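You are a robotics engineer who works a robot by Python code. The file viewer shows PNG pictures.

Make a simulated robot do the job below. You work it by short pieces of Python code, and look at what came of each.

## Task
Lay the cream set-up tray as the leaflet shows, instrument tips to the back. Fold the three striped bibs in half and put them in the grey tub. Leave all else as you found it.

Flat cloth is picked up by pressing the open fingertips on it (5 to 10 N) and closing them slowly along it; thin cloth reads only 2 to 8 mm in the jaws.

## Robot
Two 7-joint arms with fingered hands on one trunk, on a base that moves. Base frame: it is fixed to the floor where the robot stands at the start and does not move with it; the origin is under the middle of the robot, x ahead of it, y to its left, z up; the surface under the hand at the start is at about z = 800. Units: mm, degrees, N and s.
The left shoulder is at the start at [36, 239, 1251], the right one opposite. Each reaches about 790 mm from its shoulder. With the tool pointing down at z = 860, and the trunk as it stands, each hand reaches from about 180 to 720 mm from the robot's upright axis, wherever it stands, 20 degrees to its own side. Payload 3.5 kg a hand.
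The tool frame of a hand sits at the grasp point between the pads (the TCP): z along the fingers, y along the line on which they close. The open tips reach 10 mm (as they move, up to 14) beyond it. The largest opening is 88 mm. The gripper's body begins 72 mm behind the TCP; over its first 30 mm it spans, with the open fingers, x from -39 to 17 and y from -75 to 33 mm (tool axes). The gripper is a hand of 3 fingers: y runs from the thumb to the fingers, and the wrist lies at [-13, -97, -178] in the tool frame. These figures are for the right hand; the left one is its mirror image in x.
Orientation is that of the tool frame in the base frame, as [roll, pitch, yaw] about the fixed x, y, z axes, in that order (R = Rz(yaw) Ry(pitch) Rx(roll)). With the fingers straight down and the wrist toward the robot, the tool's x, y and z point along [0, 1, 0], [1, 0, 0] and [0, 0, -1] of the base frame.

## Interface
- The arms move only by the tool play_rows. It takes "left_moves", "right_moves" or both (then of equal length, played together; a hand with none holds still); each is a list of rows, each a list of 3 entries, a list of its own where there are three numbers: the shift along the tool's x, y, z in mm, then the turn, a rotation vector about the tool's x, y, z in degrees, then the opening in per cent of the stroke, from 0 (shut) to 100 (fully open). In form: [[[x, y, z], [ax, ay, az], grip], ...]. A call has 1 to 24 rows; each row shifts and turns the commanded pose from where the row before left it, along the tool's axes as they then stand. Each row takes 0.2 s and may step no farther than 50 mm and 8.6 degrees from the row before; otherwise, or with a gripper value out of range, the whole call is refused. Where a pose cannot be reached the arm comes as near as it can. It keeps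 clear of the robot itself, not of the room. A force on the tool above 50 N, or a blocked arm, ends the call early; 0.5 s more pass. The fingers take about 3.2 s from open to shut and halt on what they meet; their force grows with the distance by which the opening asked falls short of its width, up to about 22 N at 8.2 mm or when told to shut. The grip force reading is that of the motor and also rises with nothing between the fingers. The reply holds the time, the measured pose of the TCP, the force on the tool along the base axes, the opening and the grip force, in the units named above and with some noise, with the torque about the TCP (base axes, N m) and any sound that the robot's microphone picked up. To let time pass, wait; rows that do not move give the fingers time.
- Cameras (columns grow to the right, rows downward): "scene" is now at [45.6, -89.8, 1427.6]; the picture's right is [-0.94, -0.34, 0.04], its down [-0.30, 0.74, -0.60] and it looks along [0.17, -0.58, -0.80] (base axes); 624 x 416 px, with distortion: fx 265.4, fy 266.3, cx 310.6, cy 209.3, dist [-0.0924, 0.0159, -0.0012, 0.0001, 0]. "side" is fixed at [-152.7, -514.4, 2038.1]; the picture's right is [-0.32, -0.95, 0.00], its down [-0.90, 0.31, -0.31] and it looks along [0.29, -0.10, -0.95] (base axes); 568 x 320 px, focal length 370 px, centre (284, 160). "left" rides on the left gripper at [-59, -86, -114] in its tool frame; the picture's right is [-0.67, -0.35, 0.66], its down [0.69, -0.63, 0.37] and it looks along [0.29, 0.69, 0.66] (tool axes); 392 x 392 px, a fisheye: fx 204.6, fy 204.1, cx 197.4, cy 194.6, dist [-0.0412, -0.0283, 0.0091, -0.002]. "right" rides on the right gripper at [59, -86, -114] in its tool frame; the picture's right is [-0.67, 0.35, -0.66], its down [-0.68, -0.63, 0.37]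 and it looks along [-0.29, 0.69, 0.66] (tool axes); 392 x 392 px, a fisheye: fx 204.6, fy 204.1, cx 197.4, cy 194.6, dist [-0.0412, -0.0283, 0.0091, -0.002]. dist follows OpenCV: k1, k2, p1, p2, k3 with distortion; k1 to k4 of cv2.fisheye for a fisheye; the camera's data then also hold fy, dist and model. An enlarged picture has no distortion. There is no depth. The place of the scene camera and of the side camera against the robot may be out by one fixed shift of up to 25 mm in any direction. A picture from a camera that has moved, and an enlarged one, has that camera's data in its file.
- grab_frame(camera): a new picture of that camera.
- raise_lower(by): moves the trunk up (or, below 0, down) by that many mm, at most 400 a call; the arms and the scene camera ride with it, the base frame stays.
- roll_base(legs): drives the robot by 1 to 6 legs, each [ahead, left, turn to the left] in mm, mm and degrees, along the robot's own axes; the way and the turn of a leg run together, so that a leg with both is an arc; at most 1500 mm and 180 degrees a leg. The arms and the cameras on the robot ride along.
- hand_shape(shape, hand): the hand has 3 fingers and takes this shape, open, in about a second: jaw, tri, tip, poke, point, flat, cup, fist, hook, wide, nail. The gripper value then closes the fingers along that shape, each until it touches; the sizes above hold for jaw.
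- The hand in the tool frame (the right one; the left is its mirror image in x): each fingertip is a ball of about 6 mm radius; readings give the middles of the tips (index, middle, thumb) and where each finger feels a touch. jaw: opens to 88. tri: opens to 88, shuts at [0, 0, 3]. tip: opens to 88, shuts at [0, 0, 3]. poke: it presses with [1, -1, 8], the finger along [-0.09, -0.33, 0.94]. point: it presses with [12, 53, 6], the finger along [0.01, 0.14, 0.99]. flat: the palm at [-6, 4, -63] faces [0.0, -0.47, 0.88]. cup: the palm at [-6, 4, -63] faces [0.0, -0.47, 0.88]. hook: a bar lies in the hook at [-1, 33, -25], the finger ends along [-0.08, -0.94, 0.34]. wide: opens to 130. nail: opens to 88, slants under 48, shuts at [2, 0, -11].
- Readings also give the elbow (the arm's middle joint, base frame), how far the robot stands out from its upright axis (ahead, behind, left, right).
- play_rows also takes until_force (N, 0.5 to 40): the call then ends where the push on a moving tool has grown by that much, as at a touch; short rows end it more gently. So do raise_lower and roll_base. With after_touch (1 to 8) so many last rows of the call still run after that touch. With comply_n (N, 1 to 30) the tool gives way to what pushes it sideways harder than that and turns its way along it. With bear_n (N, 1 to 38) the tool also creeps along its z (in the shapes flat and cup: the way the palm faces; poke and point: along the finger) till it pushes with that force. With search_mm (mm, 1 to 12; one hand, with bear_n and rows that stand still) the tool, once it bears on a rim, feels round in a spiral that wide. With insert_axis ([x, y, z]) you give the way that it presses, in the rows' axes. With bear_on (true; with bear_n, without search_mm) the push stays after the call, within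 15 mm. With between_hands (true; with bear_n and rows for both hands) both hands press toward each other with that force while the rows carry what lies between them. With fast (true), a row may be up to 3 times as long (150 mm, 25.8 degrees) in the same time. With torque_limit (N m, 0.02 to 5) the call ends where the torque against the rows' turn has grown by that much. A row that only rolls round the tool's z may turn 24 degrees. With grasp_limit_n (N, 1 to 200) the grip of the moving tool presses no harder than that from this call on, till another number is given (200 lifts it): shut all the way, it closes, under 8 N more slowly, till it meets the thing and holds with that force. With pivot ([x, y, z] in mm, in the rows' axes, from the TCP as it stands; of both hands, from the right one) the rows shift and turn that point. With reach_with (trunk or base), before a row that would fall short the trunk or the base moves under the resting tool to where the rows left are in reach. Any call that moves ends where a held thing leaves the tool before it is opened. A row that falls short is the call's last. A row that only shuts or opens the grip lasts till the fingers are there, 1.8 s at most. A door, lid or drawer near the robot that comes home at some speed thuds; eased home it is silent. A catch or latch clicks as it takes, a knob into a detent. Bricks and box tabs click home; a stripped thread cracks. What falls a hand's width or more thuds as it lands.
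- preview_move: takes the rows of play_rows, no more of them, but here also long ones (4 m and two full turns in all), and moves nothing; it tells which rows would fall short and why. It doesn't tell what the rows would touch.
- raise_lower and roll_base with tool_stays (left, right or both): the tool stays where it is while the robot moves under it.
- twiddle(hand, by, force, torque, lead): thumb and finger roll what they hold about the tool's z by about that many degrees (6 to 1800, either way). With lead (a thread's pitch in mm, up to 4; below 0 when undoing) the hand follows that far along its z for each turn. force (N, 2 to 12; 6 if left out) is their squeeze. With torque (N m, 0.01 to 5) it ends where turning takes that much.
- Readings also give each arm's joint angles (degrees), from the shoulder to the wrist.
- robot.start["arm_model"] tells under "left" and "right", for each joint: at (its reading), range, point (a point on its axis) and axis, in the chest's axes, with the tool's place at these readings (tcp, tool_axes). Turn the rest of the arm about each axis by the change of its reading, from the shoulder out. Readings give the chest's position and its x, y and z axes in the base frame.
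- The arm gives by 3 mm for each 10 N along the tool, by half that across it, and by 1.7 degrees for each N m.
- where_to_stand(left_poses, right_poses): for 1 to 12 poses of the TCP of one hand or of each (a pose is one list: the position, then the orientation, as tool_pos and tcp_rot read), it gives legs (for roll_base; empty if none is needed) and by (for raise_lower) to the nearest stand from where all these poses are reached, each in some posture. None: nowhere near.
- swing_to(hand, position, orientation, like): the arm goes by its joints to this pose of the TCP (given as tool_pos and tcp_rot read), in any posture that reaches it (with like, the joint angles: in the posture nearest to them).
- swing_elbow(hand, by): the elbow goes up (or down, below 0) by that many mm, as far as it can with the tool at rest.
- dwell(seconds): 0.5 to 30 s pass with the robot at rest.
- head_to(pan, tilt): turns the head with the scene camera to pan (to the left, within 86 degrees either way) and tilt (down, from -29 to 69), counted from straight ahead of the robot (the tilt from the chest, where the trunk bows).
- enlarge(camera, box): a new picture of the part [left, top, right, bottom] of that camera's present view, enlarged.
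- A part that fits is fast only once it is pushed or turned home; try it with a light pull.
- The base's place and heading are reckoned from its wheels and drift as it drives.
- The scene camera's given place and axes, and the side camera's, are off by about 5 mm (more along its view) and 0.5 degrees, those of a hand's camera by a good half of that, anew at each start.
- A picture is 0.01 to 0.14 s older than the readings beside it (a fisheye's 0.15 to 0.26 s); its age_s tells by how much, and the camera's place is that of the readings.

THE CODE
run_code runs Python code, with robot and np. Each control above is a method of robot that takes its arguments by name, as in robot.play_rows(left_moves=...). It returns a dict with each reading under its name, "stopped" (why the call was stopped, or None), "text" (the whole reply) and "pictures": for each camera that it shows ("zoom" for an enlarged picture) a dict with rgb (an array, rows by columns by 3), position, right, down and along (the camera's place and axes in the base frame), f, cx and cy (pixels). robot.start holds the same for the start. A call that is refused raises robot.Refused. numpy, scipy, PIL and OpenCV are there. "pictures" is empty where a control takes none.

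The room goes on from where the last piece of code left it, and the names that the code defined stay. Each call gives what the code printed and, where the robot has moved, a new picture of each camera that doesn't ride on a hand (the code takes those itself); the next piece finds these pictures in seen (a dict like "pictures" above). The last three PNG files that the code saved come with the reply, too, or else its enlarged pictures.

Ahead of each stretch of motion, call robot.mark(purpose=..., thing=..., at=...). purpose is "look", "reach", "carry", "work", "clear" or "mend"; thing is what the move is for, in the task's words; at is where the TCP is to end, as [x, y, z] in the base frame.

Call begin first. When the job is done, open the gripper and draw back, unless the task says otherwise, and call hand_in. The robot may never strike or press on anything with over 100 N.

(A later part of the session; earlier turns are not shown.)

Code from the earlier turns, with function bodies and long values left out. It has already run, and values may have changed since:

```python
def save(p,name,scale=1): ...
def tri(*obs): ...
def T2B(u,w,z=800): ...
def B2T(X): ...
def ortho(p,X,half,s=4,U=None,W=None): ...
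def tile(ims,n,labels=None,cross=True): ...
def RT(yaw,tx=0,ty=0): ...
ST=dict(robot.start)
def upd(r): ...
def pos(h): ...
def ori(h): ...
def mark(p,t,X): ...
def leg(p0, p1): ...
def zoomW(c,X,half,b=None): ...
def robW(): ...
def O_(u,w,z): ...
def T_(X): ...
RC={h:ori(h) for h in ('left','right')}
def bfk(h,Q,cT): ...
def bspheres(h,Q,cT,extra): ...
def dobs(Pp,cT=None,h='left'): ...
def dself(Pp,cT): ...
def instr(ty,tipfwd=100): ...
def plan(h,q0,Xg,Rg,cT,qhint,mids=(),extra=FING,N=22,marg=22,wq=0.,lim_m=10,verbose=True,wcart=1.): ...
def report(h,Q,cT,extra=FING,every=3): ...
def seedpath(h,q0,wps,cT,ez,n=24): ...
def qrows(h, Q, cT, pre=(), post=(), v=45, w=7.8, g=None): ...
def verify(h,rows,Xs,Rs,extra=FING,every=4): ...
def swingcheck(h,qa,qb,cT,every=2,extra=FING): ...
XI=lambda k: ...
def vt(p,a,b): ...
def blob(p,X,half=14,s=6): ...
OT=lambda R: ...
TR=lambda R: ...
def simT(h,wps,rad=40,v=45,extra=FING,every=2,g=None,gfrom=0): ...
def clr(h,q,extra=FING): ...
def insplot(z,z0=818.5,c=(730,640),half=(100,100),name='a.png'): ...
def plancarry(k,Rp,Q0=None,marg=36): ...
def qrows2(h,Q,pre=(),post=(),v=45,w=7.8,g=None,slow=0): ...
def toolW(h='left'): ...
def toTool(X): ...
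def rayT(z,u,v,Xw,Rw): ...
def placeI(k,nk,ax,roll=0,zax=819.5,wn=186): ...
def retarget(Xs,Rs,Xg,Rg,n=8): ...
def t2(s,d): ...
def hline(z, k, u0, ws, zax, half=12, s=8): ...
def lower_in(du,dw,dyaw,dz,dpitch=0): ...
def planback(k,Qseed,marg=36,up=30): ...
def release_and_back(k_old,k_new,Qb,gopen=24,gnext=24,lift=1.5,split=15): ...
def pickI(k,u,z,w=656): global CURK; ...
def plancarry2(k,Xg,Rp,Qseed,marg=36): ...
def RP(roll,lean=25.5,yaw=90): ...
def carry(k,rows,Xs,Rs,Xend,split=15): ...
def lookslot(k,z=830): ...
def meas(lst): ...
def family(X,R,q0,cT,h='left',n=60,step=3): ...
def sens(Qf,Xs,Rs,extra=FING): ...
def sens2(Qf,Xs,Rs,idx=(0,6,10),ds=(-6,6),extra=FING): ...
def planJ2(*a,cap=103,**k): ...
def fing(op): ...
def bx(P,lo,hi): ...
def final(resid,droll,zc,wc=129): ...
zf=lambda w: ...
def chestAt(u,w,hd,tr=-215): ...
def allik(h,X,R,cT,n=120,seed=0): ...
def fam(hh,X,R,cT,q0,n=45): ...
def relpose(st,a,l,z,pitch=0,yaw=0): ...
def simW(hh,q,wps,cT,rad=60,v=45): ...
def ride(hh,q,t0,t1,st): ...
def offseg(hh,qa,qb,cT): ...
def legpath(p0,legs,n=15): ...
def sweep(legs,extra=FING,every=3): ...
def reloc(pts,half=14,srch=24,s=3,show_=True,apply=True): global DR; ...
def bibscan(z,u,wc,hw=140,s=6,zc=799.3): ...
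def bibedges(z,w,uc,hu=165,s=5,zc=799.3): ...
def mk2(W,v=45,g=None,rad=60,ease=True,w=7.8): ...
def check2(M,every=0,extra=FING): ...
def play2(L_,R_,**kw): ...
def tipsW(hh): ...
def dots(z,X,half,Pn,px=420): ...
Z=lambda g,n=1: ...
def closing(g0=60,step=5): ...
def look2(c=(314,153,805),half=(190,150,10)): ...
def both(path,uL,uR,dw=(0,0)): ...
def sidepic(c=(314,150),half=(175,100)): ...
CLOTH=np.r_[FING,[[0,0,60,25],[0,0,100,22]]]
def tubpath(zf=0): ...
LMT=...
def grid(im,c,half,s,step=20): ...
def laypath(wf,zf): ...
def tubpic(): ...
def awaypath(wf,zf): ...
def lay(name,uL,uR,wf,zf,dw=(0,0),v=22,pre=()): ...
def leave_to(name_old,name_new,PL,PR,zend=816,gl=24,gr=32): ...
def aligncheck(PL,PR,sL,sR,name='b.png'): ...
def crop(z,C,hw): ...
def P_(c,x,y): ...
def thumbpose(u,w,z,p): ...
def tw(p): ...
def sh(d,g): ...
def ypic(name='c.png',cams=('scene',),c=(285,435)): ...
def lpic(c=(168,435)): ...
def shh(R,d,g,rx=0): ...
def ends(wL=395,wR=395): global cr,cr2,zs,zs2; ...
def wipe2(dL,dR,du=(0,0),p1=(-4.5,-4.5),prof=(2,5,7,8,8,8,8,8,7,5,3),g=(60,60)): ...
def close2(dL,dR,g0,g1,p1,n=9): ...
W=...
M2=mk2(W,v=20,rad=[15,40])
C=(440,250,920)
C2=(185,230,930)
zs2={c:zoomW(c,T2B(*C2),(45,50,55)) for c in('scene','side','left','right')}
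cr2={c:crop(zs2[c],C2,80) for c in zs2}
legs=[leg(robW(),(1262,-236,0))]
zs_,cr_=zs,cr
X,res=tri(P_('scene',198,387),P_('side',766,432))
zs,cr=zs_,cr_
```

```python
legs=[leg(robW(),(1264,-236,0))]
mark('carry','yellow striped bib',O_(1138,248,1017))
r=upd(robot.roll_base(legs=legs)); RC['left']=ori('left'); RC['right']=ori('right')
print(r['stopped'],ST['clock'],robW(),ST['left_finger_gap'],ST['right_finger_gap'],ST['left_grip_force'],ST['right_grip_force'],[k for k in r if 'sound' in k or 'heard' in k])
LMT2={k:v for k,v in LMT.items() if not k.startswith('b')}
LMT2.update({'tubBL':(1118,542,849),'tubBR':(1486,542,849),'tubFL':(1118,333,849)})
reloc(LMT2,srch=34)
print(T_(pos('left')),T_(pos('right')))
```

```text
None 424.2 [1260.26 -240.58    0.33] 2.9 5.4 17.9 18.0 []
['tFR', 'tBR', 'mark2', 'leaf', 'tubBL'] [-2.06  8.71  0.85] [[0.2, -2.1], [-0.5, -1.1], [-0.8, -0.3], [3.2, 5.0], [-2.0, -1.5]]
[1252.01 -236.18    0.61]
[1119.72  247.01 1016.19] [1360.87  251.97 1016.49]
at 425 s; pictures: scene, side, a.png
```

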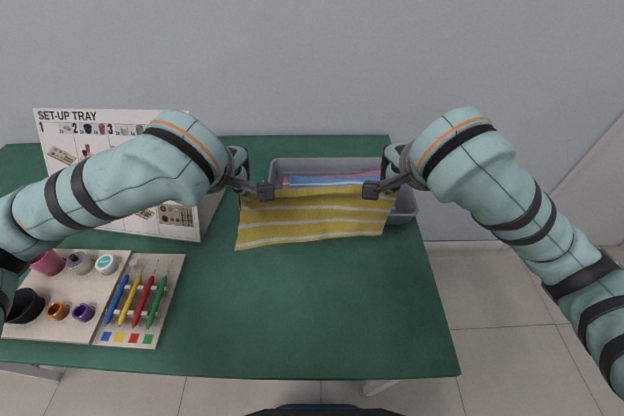

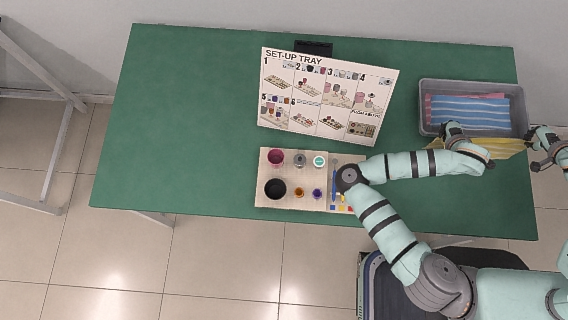

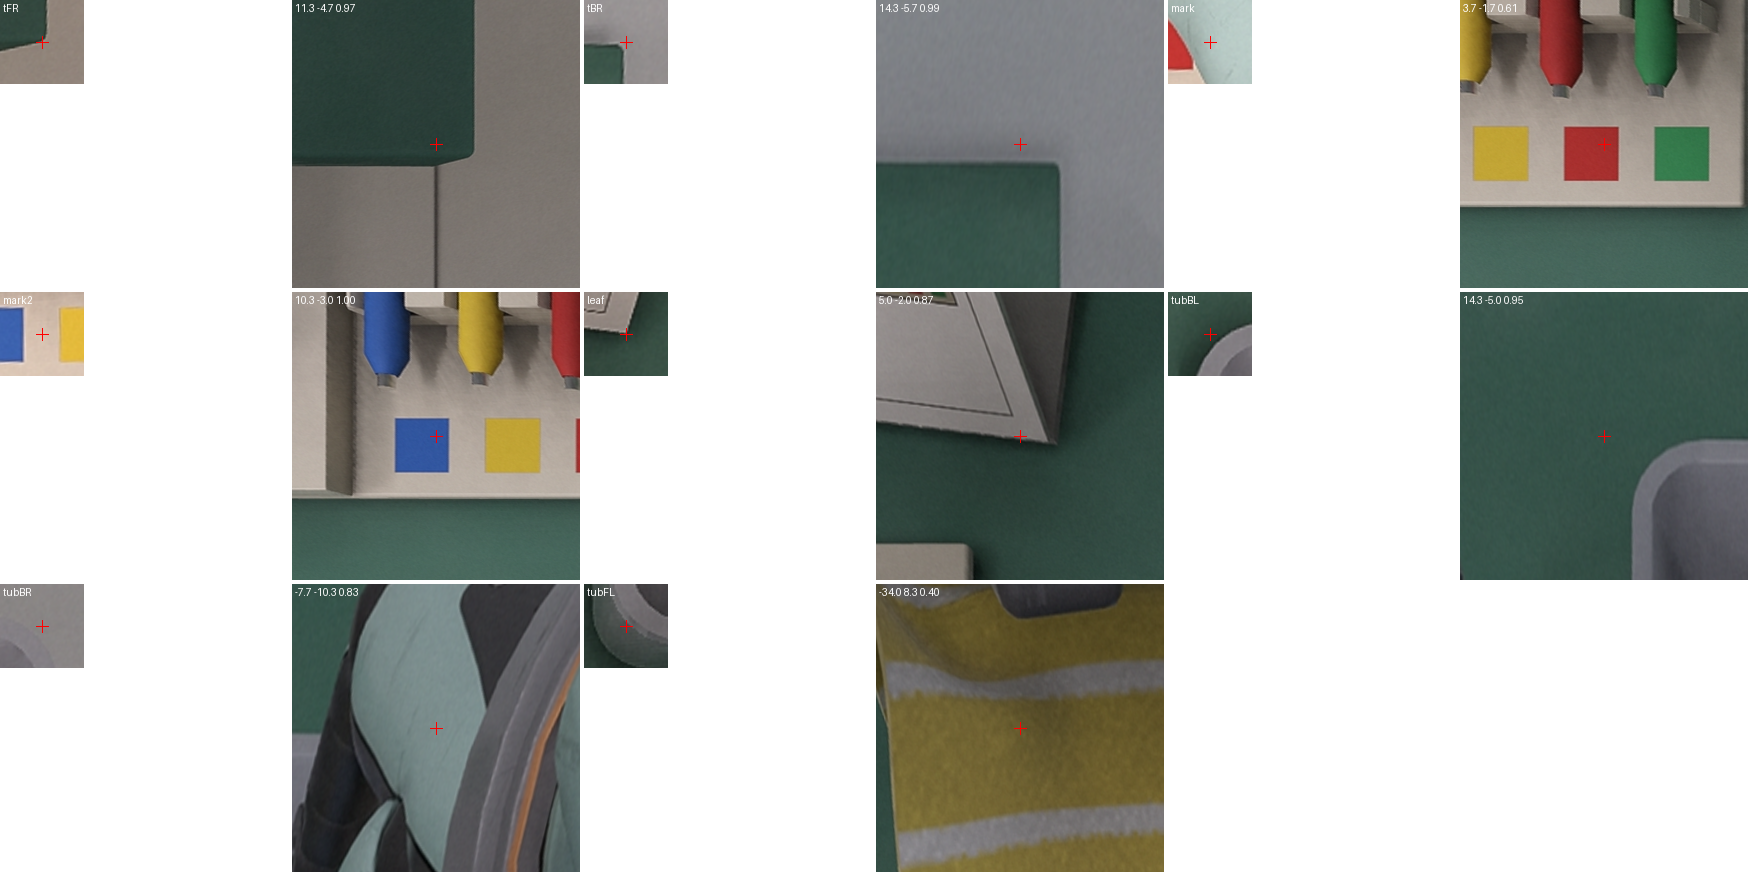

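```python
LMT3={k:LMT2[k] for k in('tFR','tBR','mark2','tubBL')}
reloc(LMT3,srch=14,show_=False)
print(T_(pos('left')),T_(pos('right')))
uL,uR=1184,1425
pth=[(272,962,-6),(300,936,-4),(348,918,-4),(394,884,-4),(432,850,-3),(476,838,-3)]
fr=[0.75,1,1,1,1,1]
XL=T_(pos('left')); XR=T_(pos('right'))
W={'left':[((XL[0]+(uL-XL[0])*f,w,z),RT(0,p)) for (w,z,p),f in zip(pth,fr)],'right':[((XR[0]+(uR-XR[0])*f,w,z),RT(0,p)) for (w,z,p),f in zip(pth,fr)]}
M2=mk2(W,v=20,rad=[20,15,25,30,20])
print(np.round([T_(x) for x in M2['left'][1]]).tolist())
print(np.linalg.norm(np.array(M2['left'][1])-M2['right'][1],axis=1).round(1))
print(check2(M2))
```

```text
['tFR', 'tBR', 'mark2', 'tubBL'] [-0.69 10.04  0.81] [[0.8, -0.4], [-0.0, 0.2], [0.1, 1.0], [-0.9, -0.8]]
[1250.21 -236.1     0.58]
[1118.25  247.17 1016.19] [1359.4   251.98 1016.49]
[[1124.0, 250.0, 1010.0], [1135.0, 256.0, 998.0], [1148.0, 262.0, 984.0], [1160.0, 269.0, 970.0], [1171.0, 278.0, 957.0], [1179.0, 291.0, 944.0], [1184.0, 307.0, 934.0], [1184.0, 325.0, 927.0], [1184.0, 343.0, 919.0], [1184.0, 360.0, 909.0], [1184.0, 376.0, 898.0], [1184.0, 391.0, 886.0], [1184.0, 406.0, 873.0], [1184.0, 421.0, 860.0], [1184.0, 437.0, 850.0], [1184.0, 456.0, 844.0], [1184.0, 469.0, 840.0], [1184.0, 476.0, 838.0]]
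[241.2 241.3 241.4 241.5 241.5 241.4 241.1 241.  241.  241.  241.  241.  241.  241.  241.  241.  241.  241. ]
left 18 rows, end [ 78.  13. -57.  35.  53. -59.  61.] elbow z min 1041
  min clearance 18 (knot 17, sphere 23), arm 113, self 172, joint margin 17, TCP way 312
right 18 rows, end [ 63.  25. -34.  51.  47. -66.  49.] elbow z min 980
  min clearance 18 (knot 17, sphere 23), arm 113, self 173, joint margin 18, TCP way 311
preview in reach
True
at 425 s; pictures: scene, side, 1817_zoom.png, 1818_zoom.png, 1819_zoom.png
```

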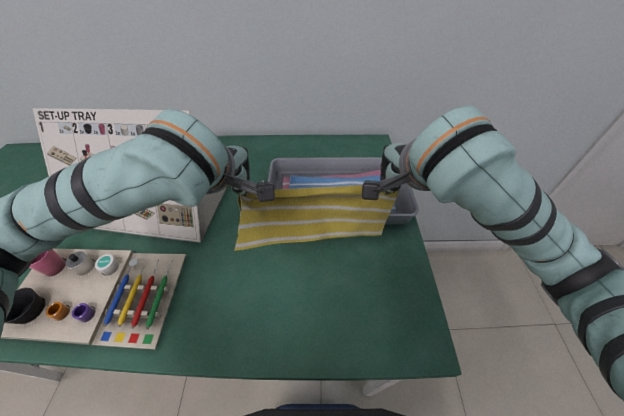

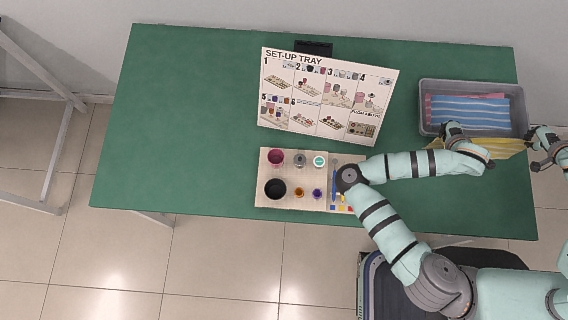

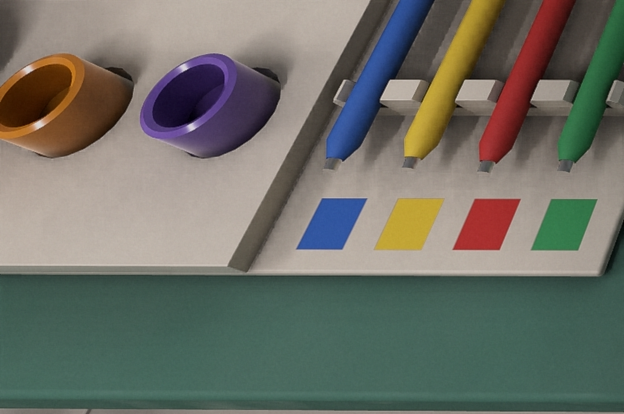

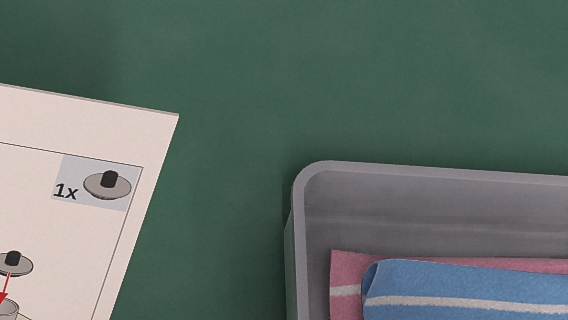

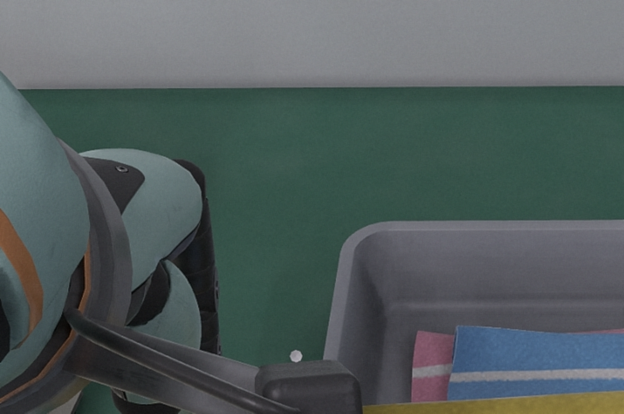

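```python
mark('carry','yellow striped bib',O_(1184,476,838))
r=play2(M2['left'][0]+Z(0),M2['right'][0]+Z(0))
tubpic()
```

```text
left T [1185.3  476.1  838. ] F [-1.1, -0.1, -1.2] gap 2.9 gf 18.2 q [ 77.  14. -56.  38.  52. -60.  62.] Ez 1061.0
right T [1425.9  475.8  837.7] F [-0.8, 0.1, 0.4] gap 5.4 gf 18.6 q [ 63.  25. -34.  53.  47. -67.  50.] Ez 1019.0
t 430.0 None {}
at 430 s; pictures: scene, side, a.png, b.png, c.png
```

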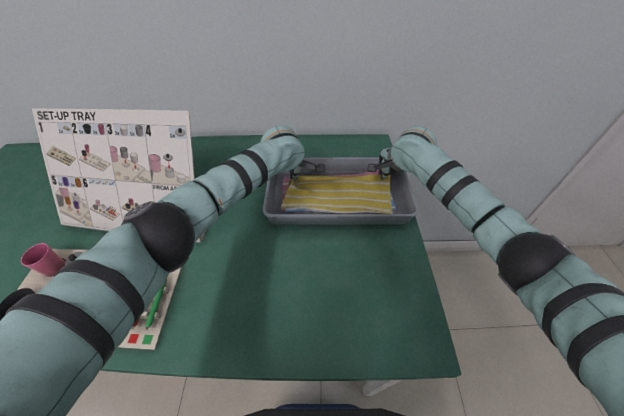

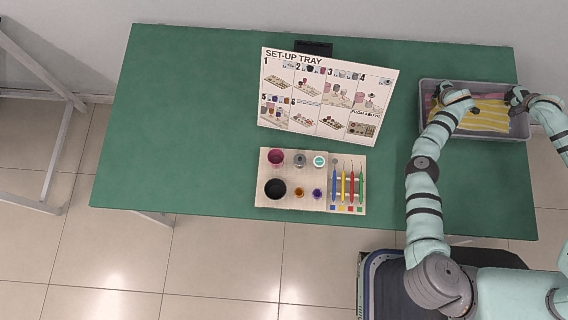

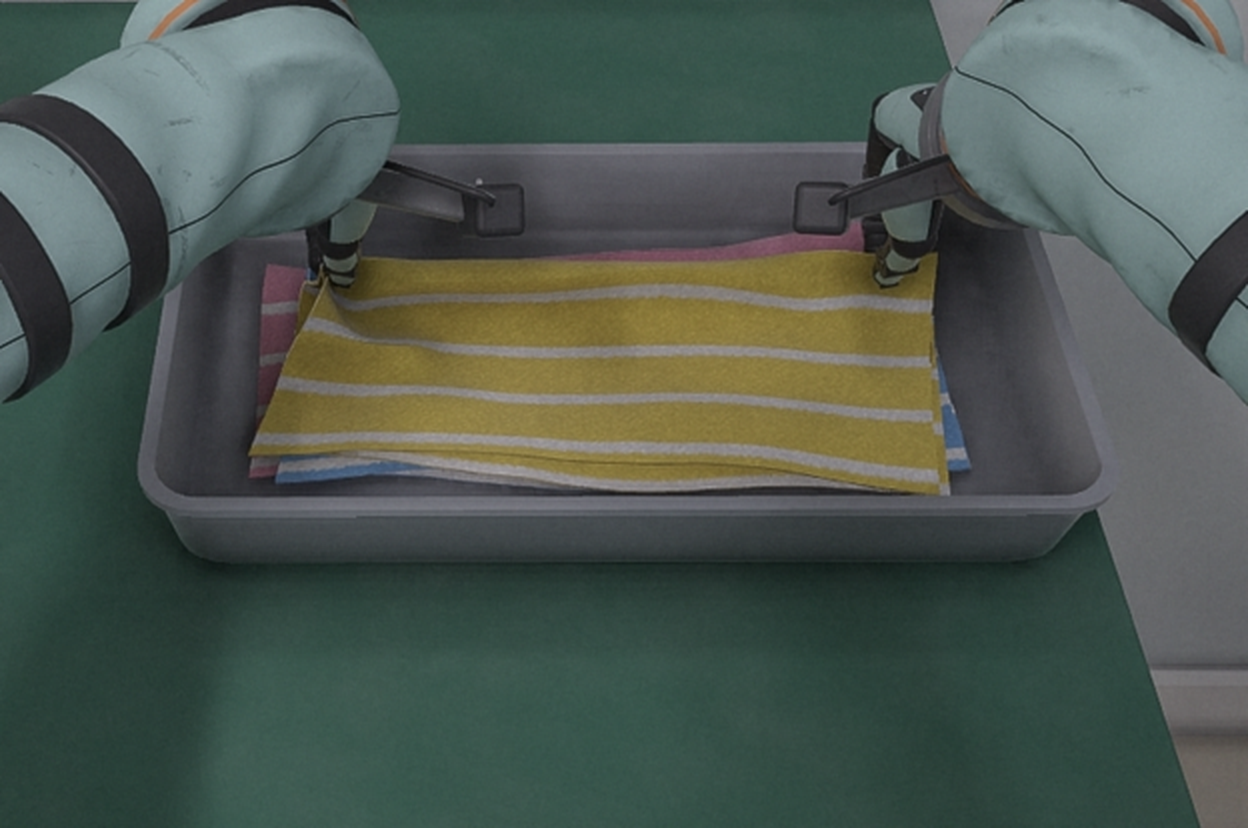

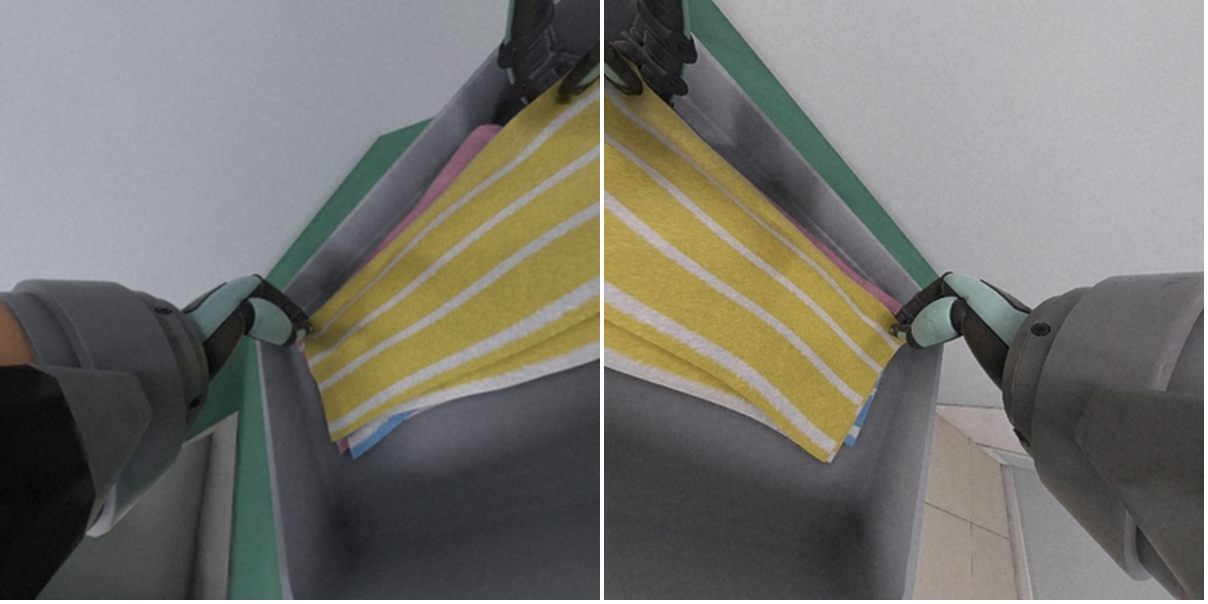

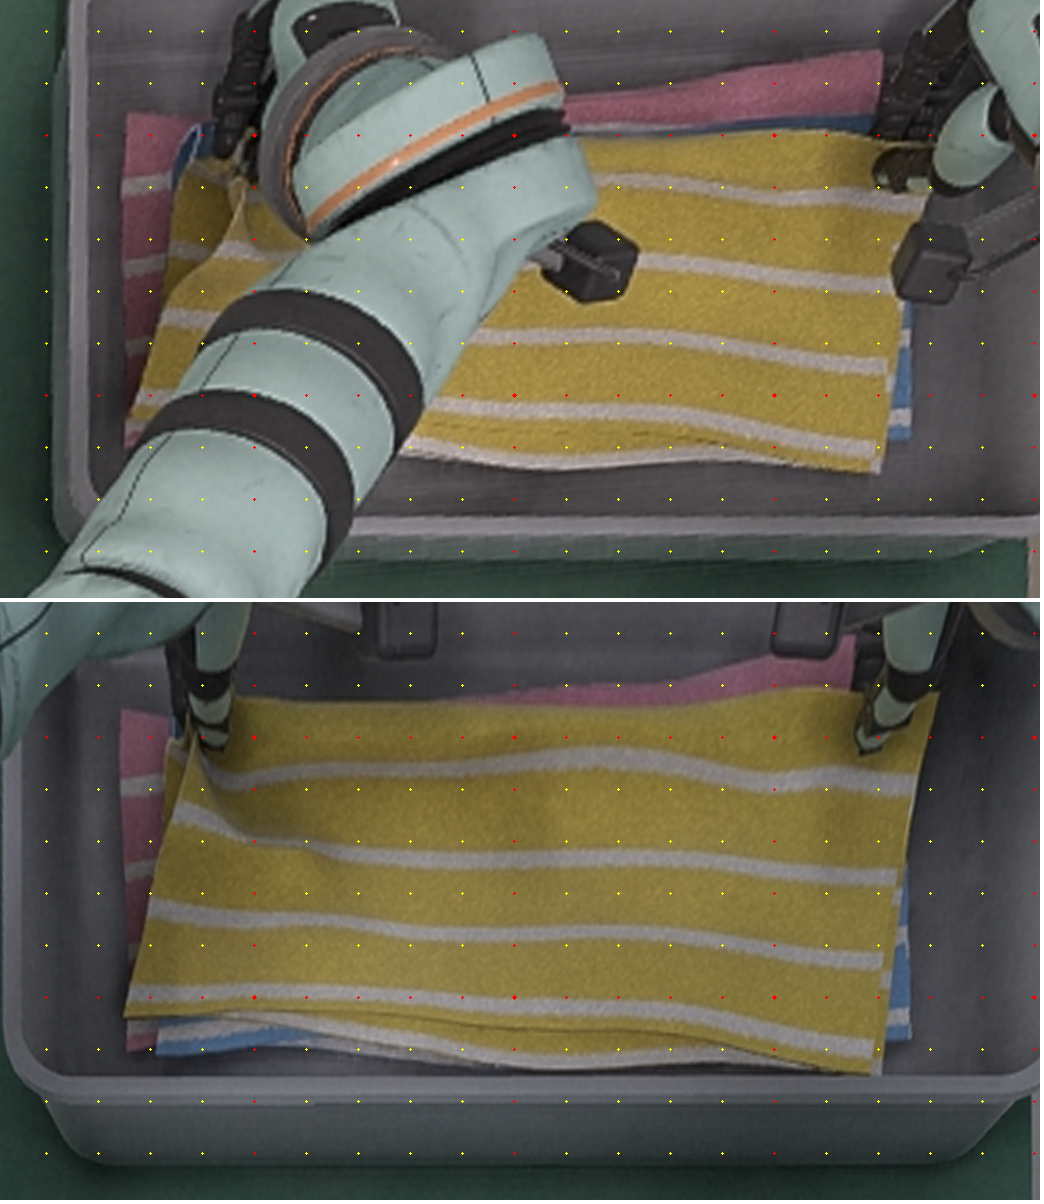

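```python
mark('clear','yellow striped bib',O_(1150,235,985))
r=play2(Z(28),Z(32))
W={}
for hh,u in(('left',1120),('right',1470)):
    X=T_(pos(hh)); W[hh]=[(X+[0,1,30],RT(0,-3)),(X+[0,-25,76],RT(0,-5)),((u,225,990),RT(0,-8))]
M2=mk2(W,v=36,rad=[12,35],g=100)
for hh,g in(('left',28),('right',32)):
    for r_ in M2[hh][0][:2]: r_[2]=g
if check2(M2):
    r=play2(M2['left'][0],M2['right'][0])
    save(zoomW('scene',T2B(1302,437,820),(190,110,20)),'a.png',2)
    tile([grid(ortho(zoomW(c,T2B(1302,437,810),(195,110,10)),T2B(1302,437,810),(200,115),2.6),(1302,437),(200,115),2.6) for c in('side','scene')],1,cross=False).save('c.png')
```

```text
left T [1185.4  476.   837.8] F [-1.1, 0.0, -1.2] gap 25.8 gf 0.0 q [ 77.  14. -56.  38.  52. -60.  62.] Ez 1061.0
right T [1425.9  475.8  837.7] F [-0.9, 0.4, 0.5] gap 28.3 gf 0.0 q [ 63.  25. -34.  53.  47. -67.  50.] Ez 1019.0
t 431.1 None {'left_mean force': [-1.03, -0.06, -1.25], 'right_mean force': [-0.91, 0.25, 0.54]}
left 11 rows, end [  62.   51.  -46.  133.   80. -125.  120.] elbow z min 1052
  min clearance 26 (knot 0, sphere 23), arm 129, self 152, joint margin 11, TCP way 310
right 11 rows, end [  37.   53.  -17.  137.   79. -123.   96.] elbow z min 994
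  min clearance 26 (knot 0, sphere 23), arm 128, self 175, joint margin 7, TCP way 305
preview in reach
left T [1120.1  224.5  990.4] F [-1.9, 0.2, -0.8] gap 81.3 gf 0.1 q [  65.   54.  -49.  134.   81. -122.  120.] Ez 1087.0
right T [1469.5  224.7  990.8] F [0.8, 0.4, -1.1] gap 82.2 gf 0.1 q [  39.   54.  -18.  136.   80. -123.   98.] Ez 1014.0
t 434.4 None {}
at 436 s; pictures: scene, side, a.png, c.png
```

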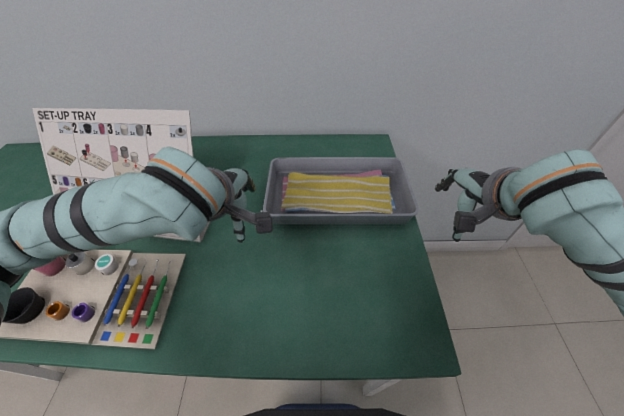

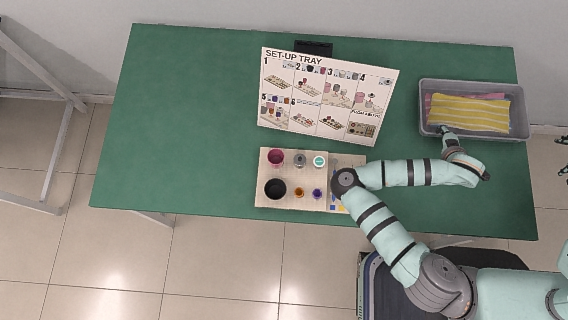

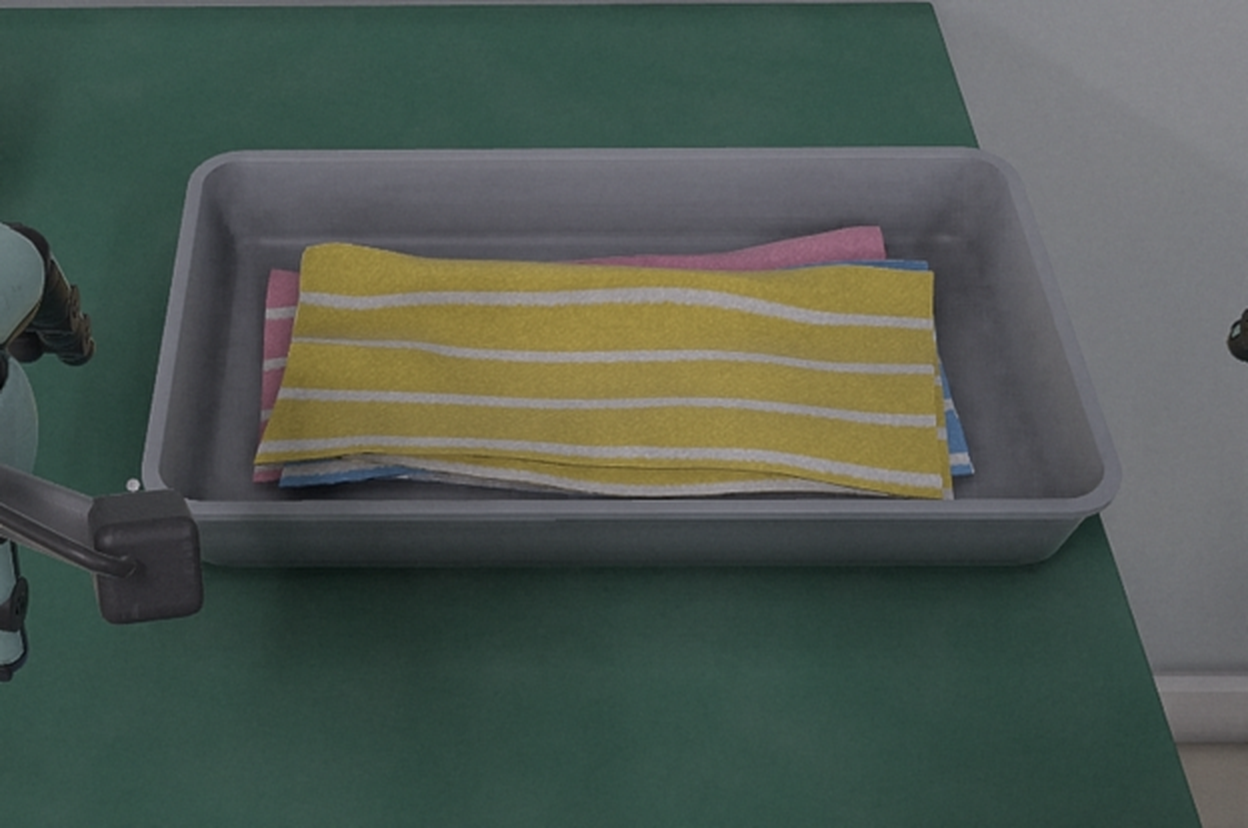

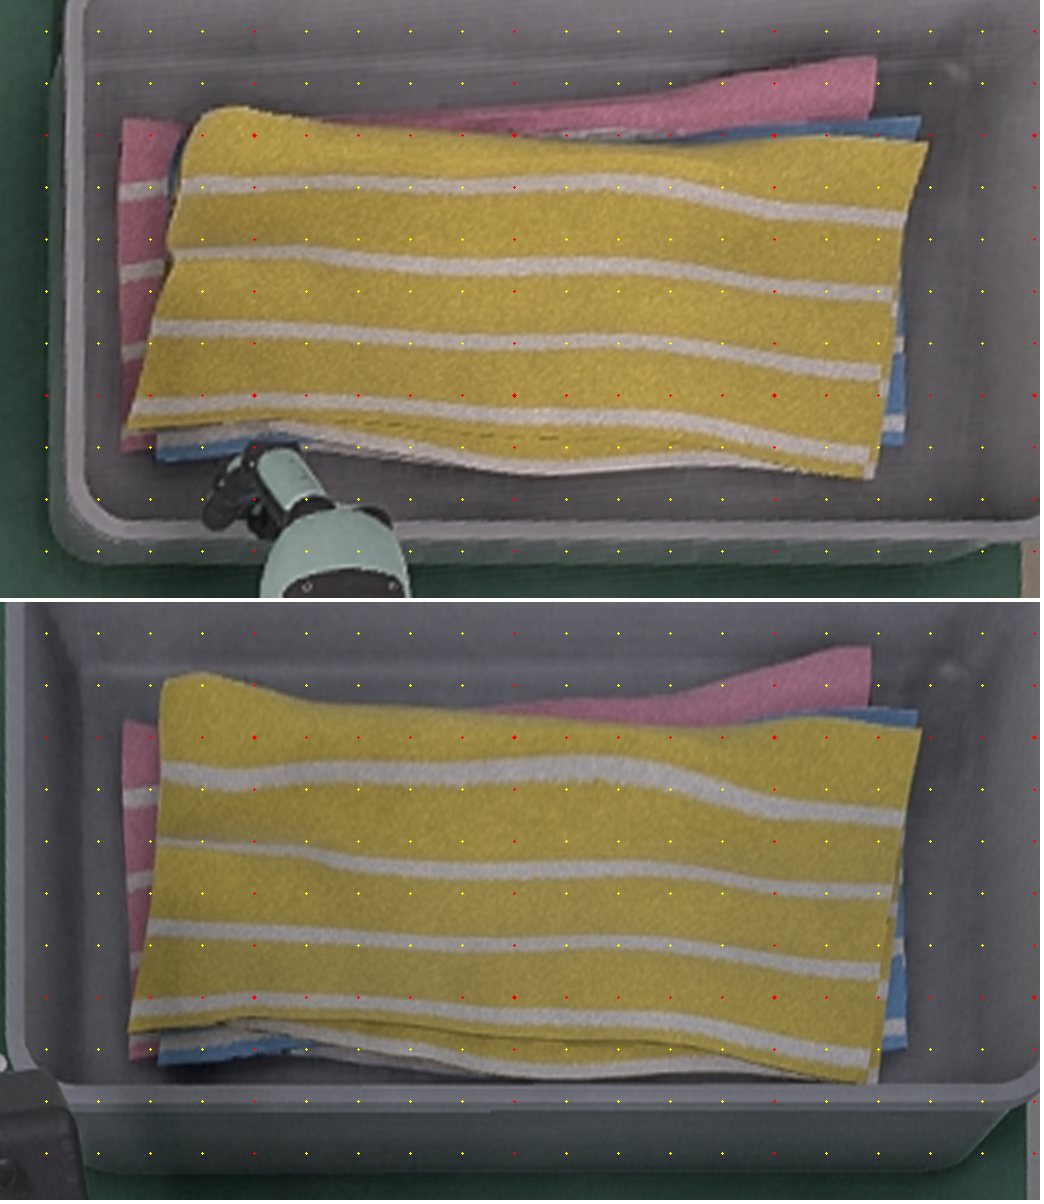

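```python
C=(1175,430,815)
zs={c:zoomW(c,T2B(*C),(50,80,15)) for c in('scene','side','left','right')}; cr={c:crop(zs[c],C,80) for c in zs}
tile([cr[c][0] for c in cr],2,cross=False).save('a.png')
save(zoomW('side',T2B(760,250,840),(230,230,40)),'b.png',2)
save(zoomW('scene',T2B(760,130,820),(210,110,30)),'c.png',2)
print(ST['left_finger_gap'],ST['right_finger_gap'])
```

```text
81.3 82.2
at 442 s; pictures: a.png, b.png, c.png
```

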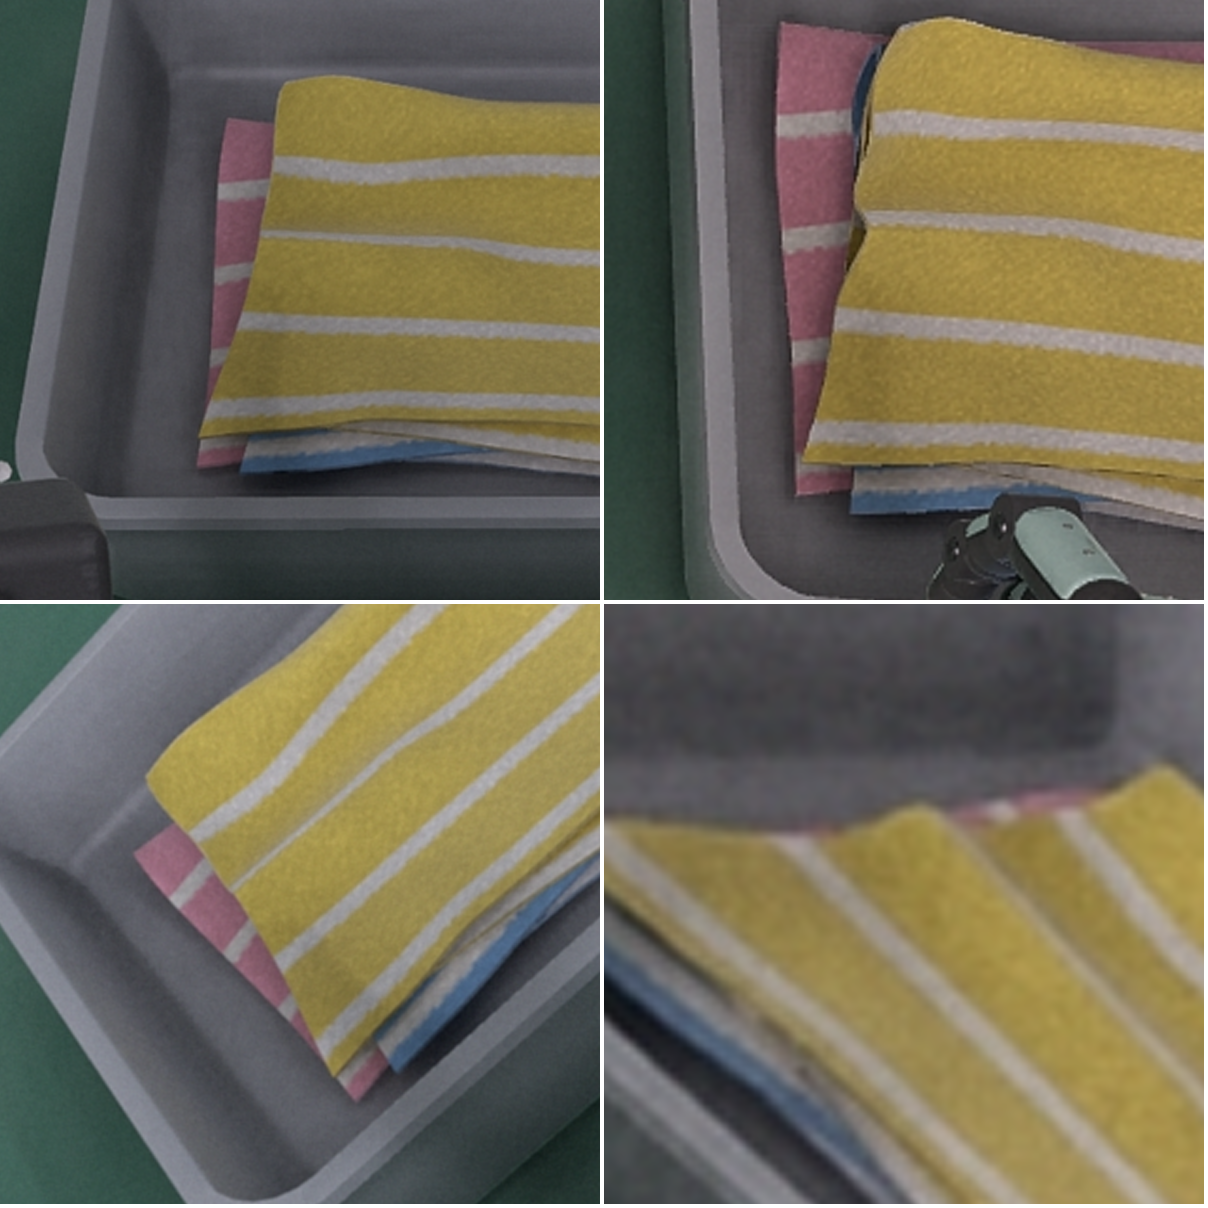

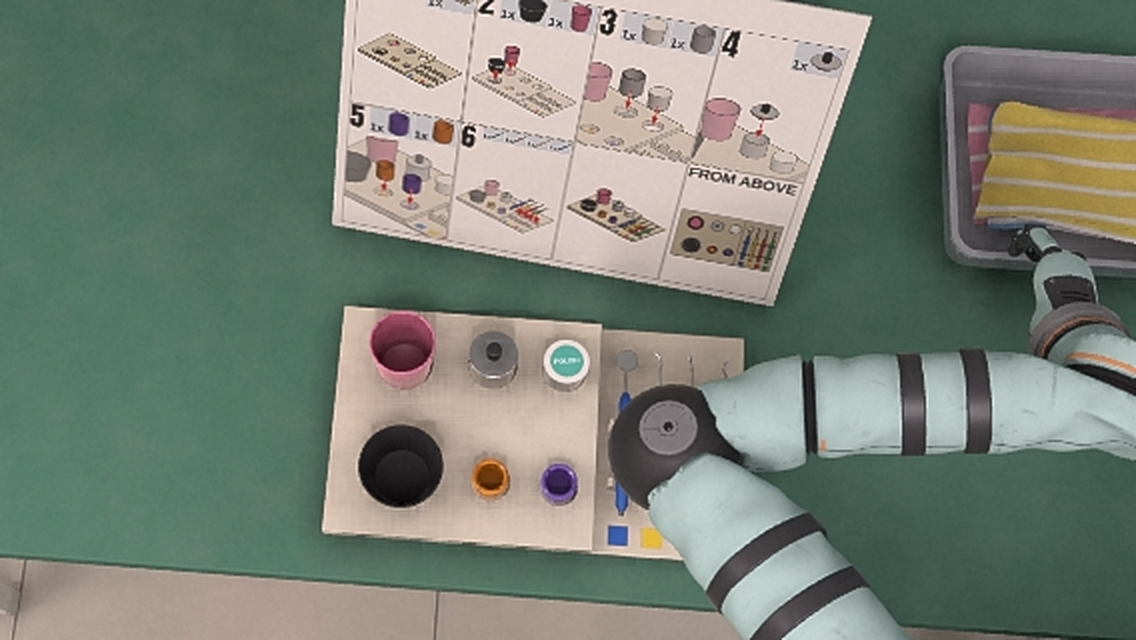

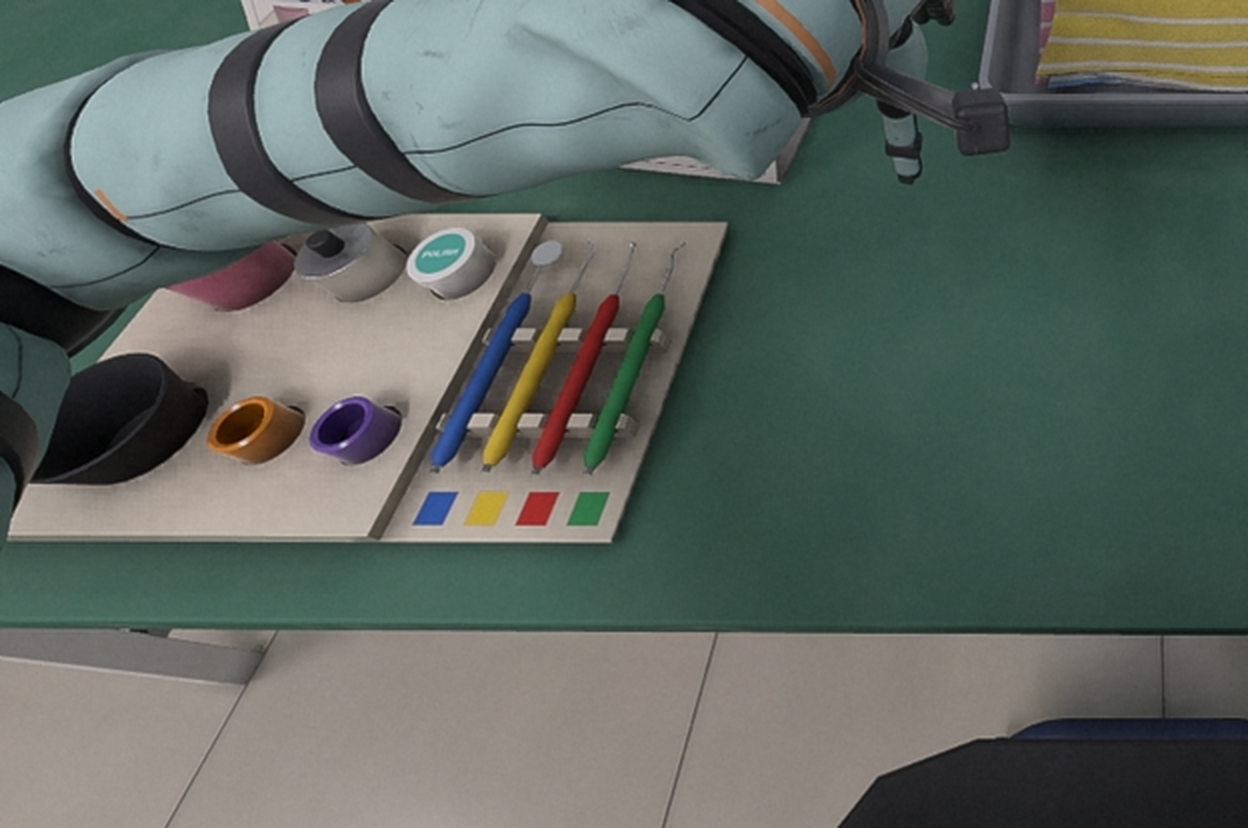

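Request:
hand_in()

```text
Handed in.
```

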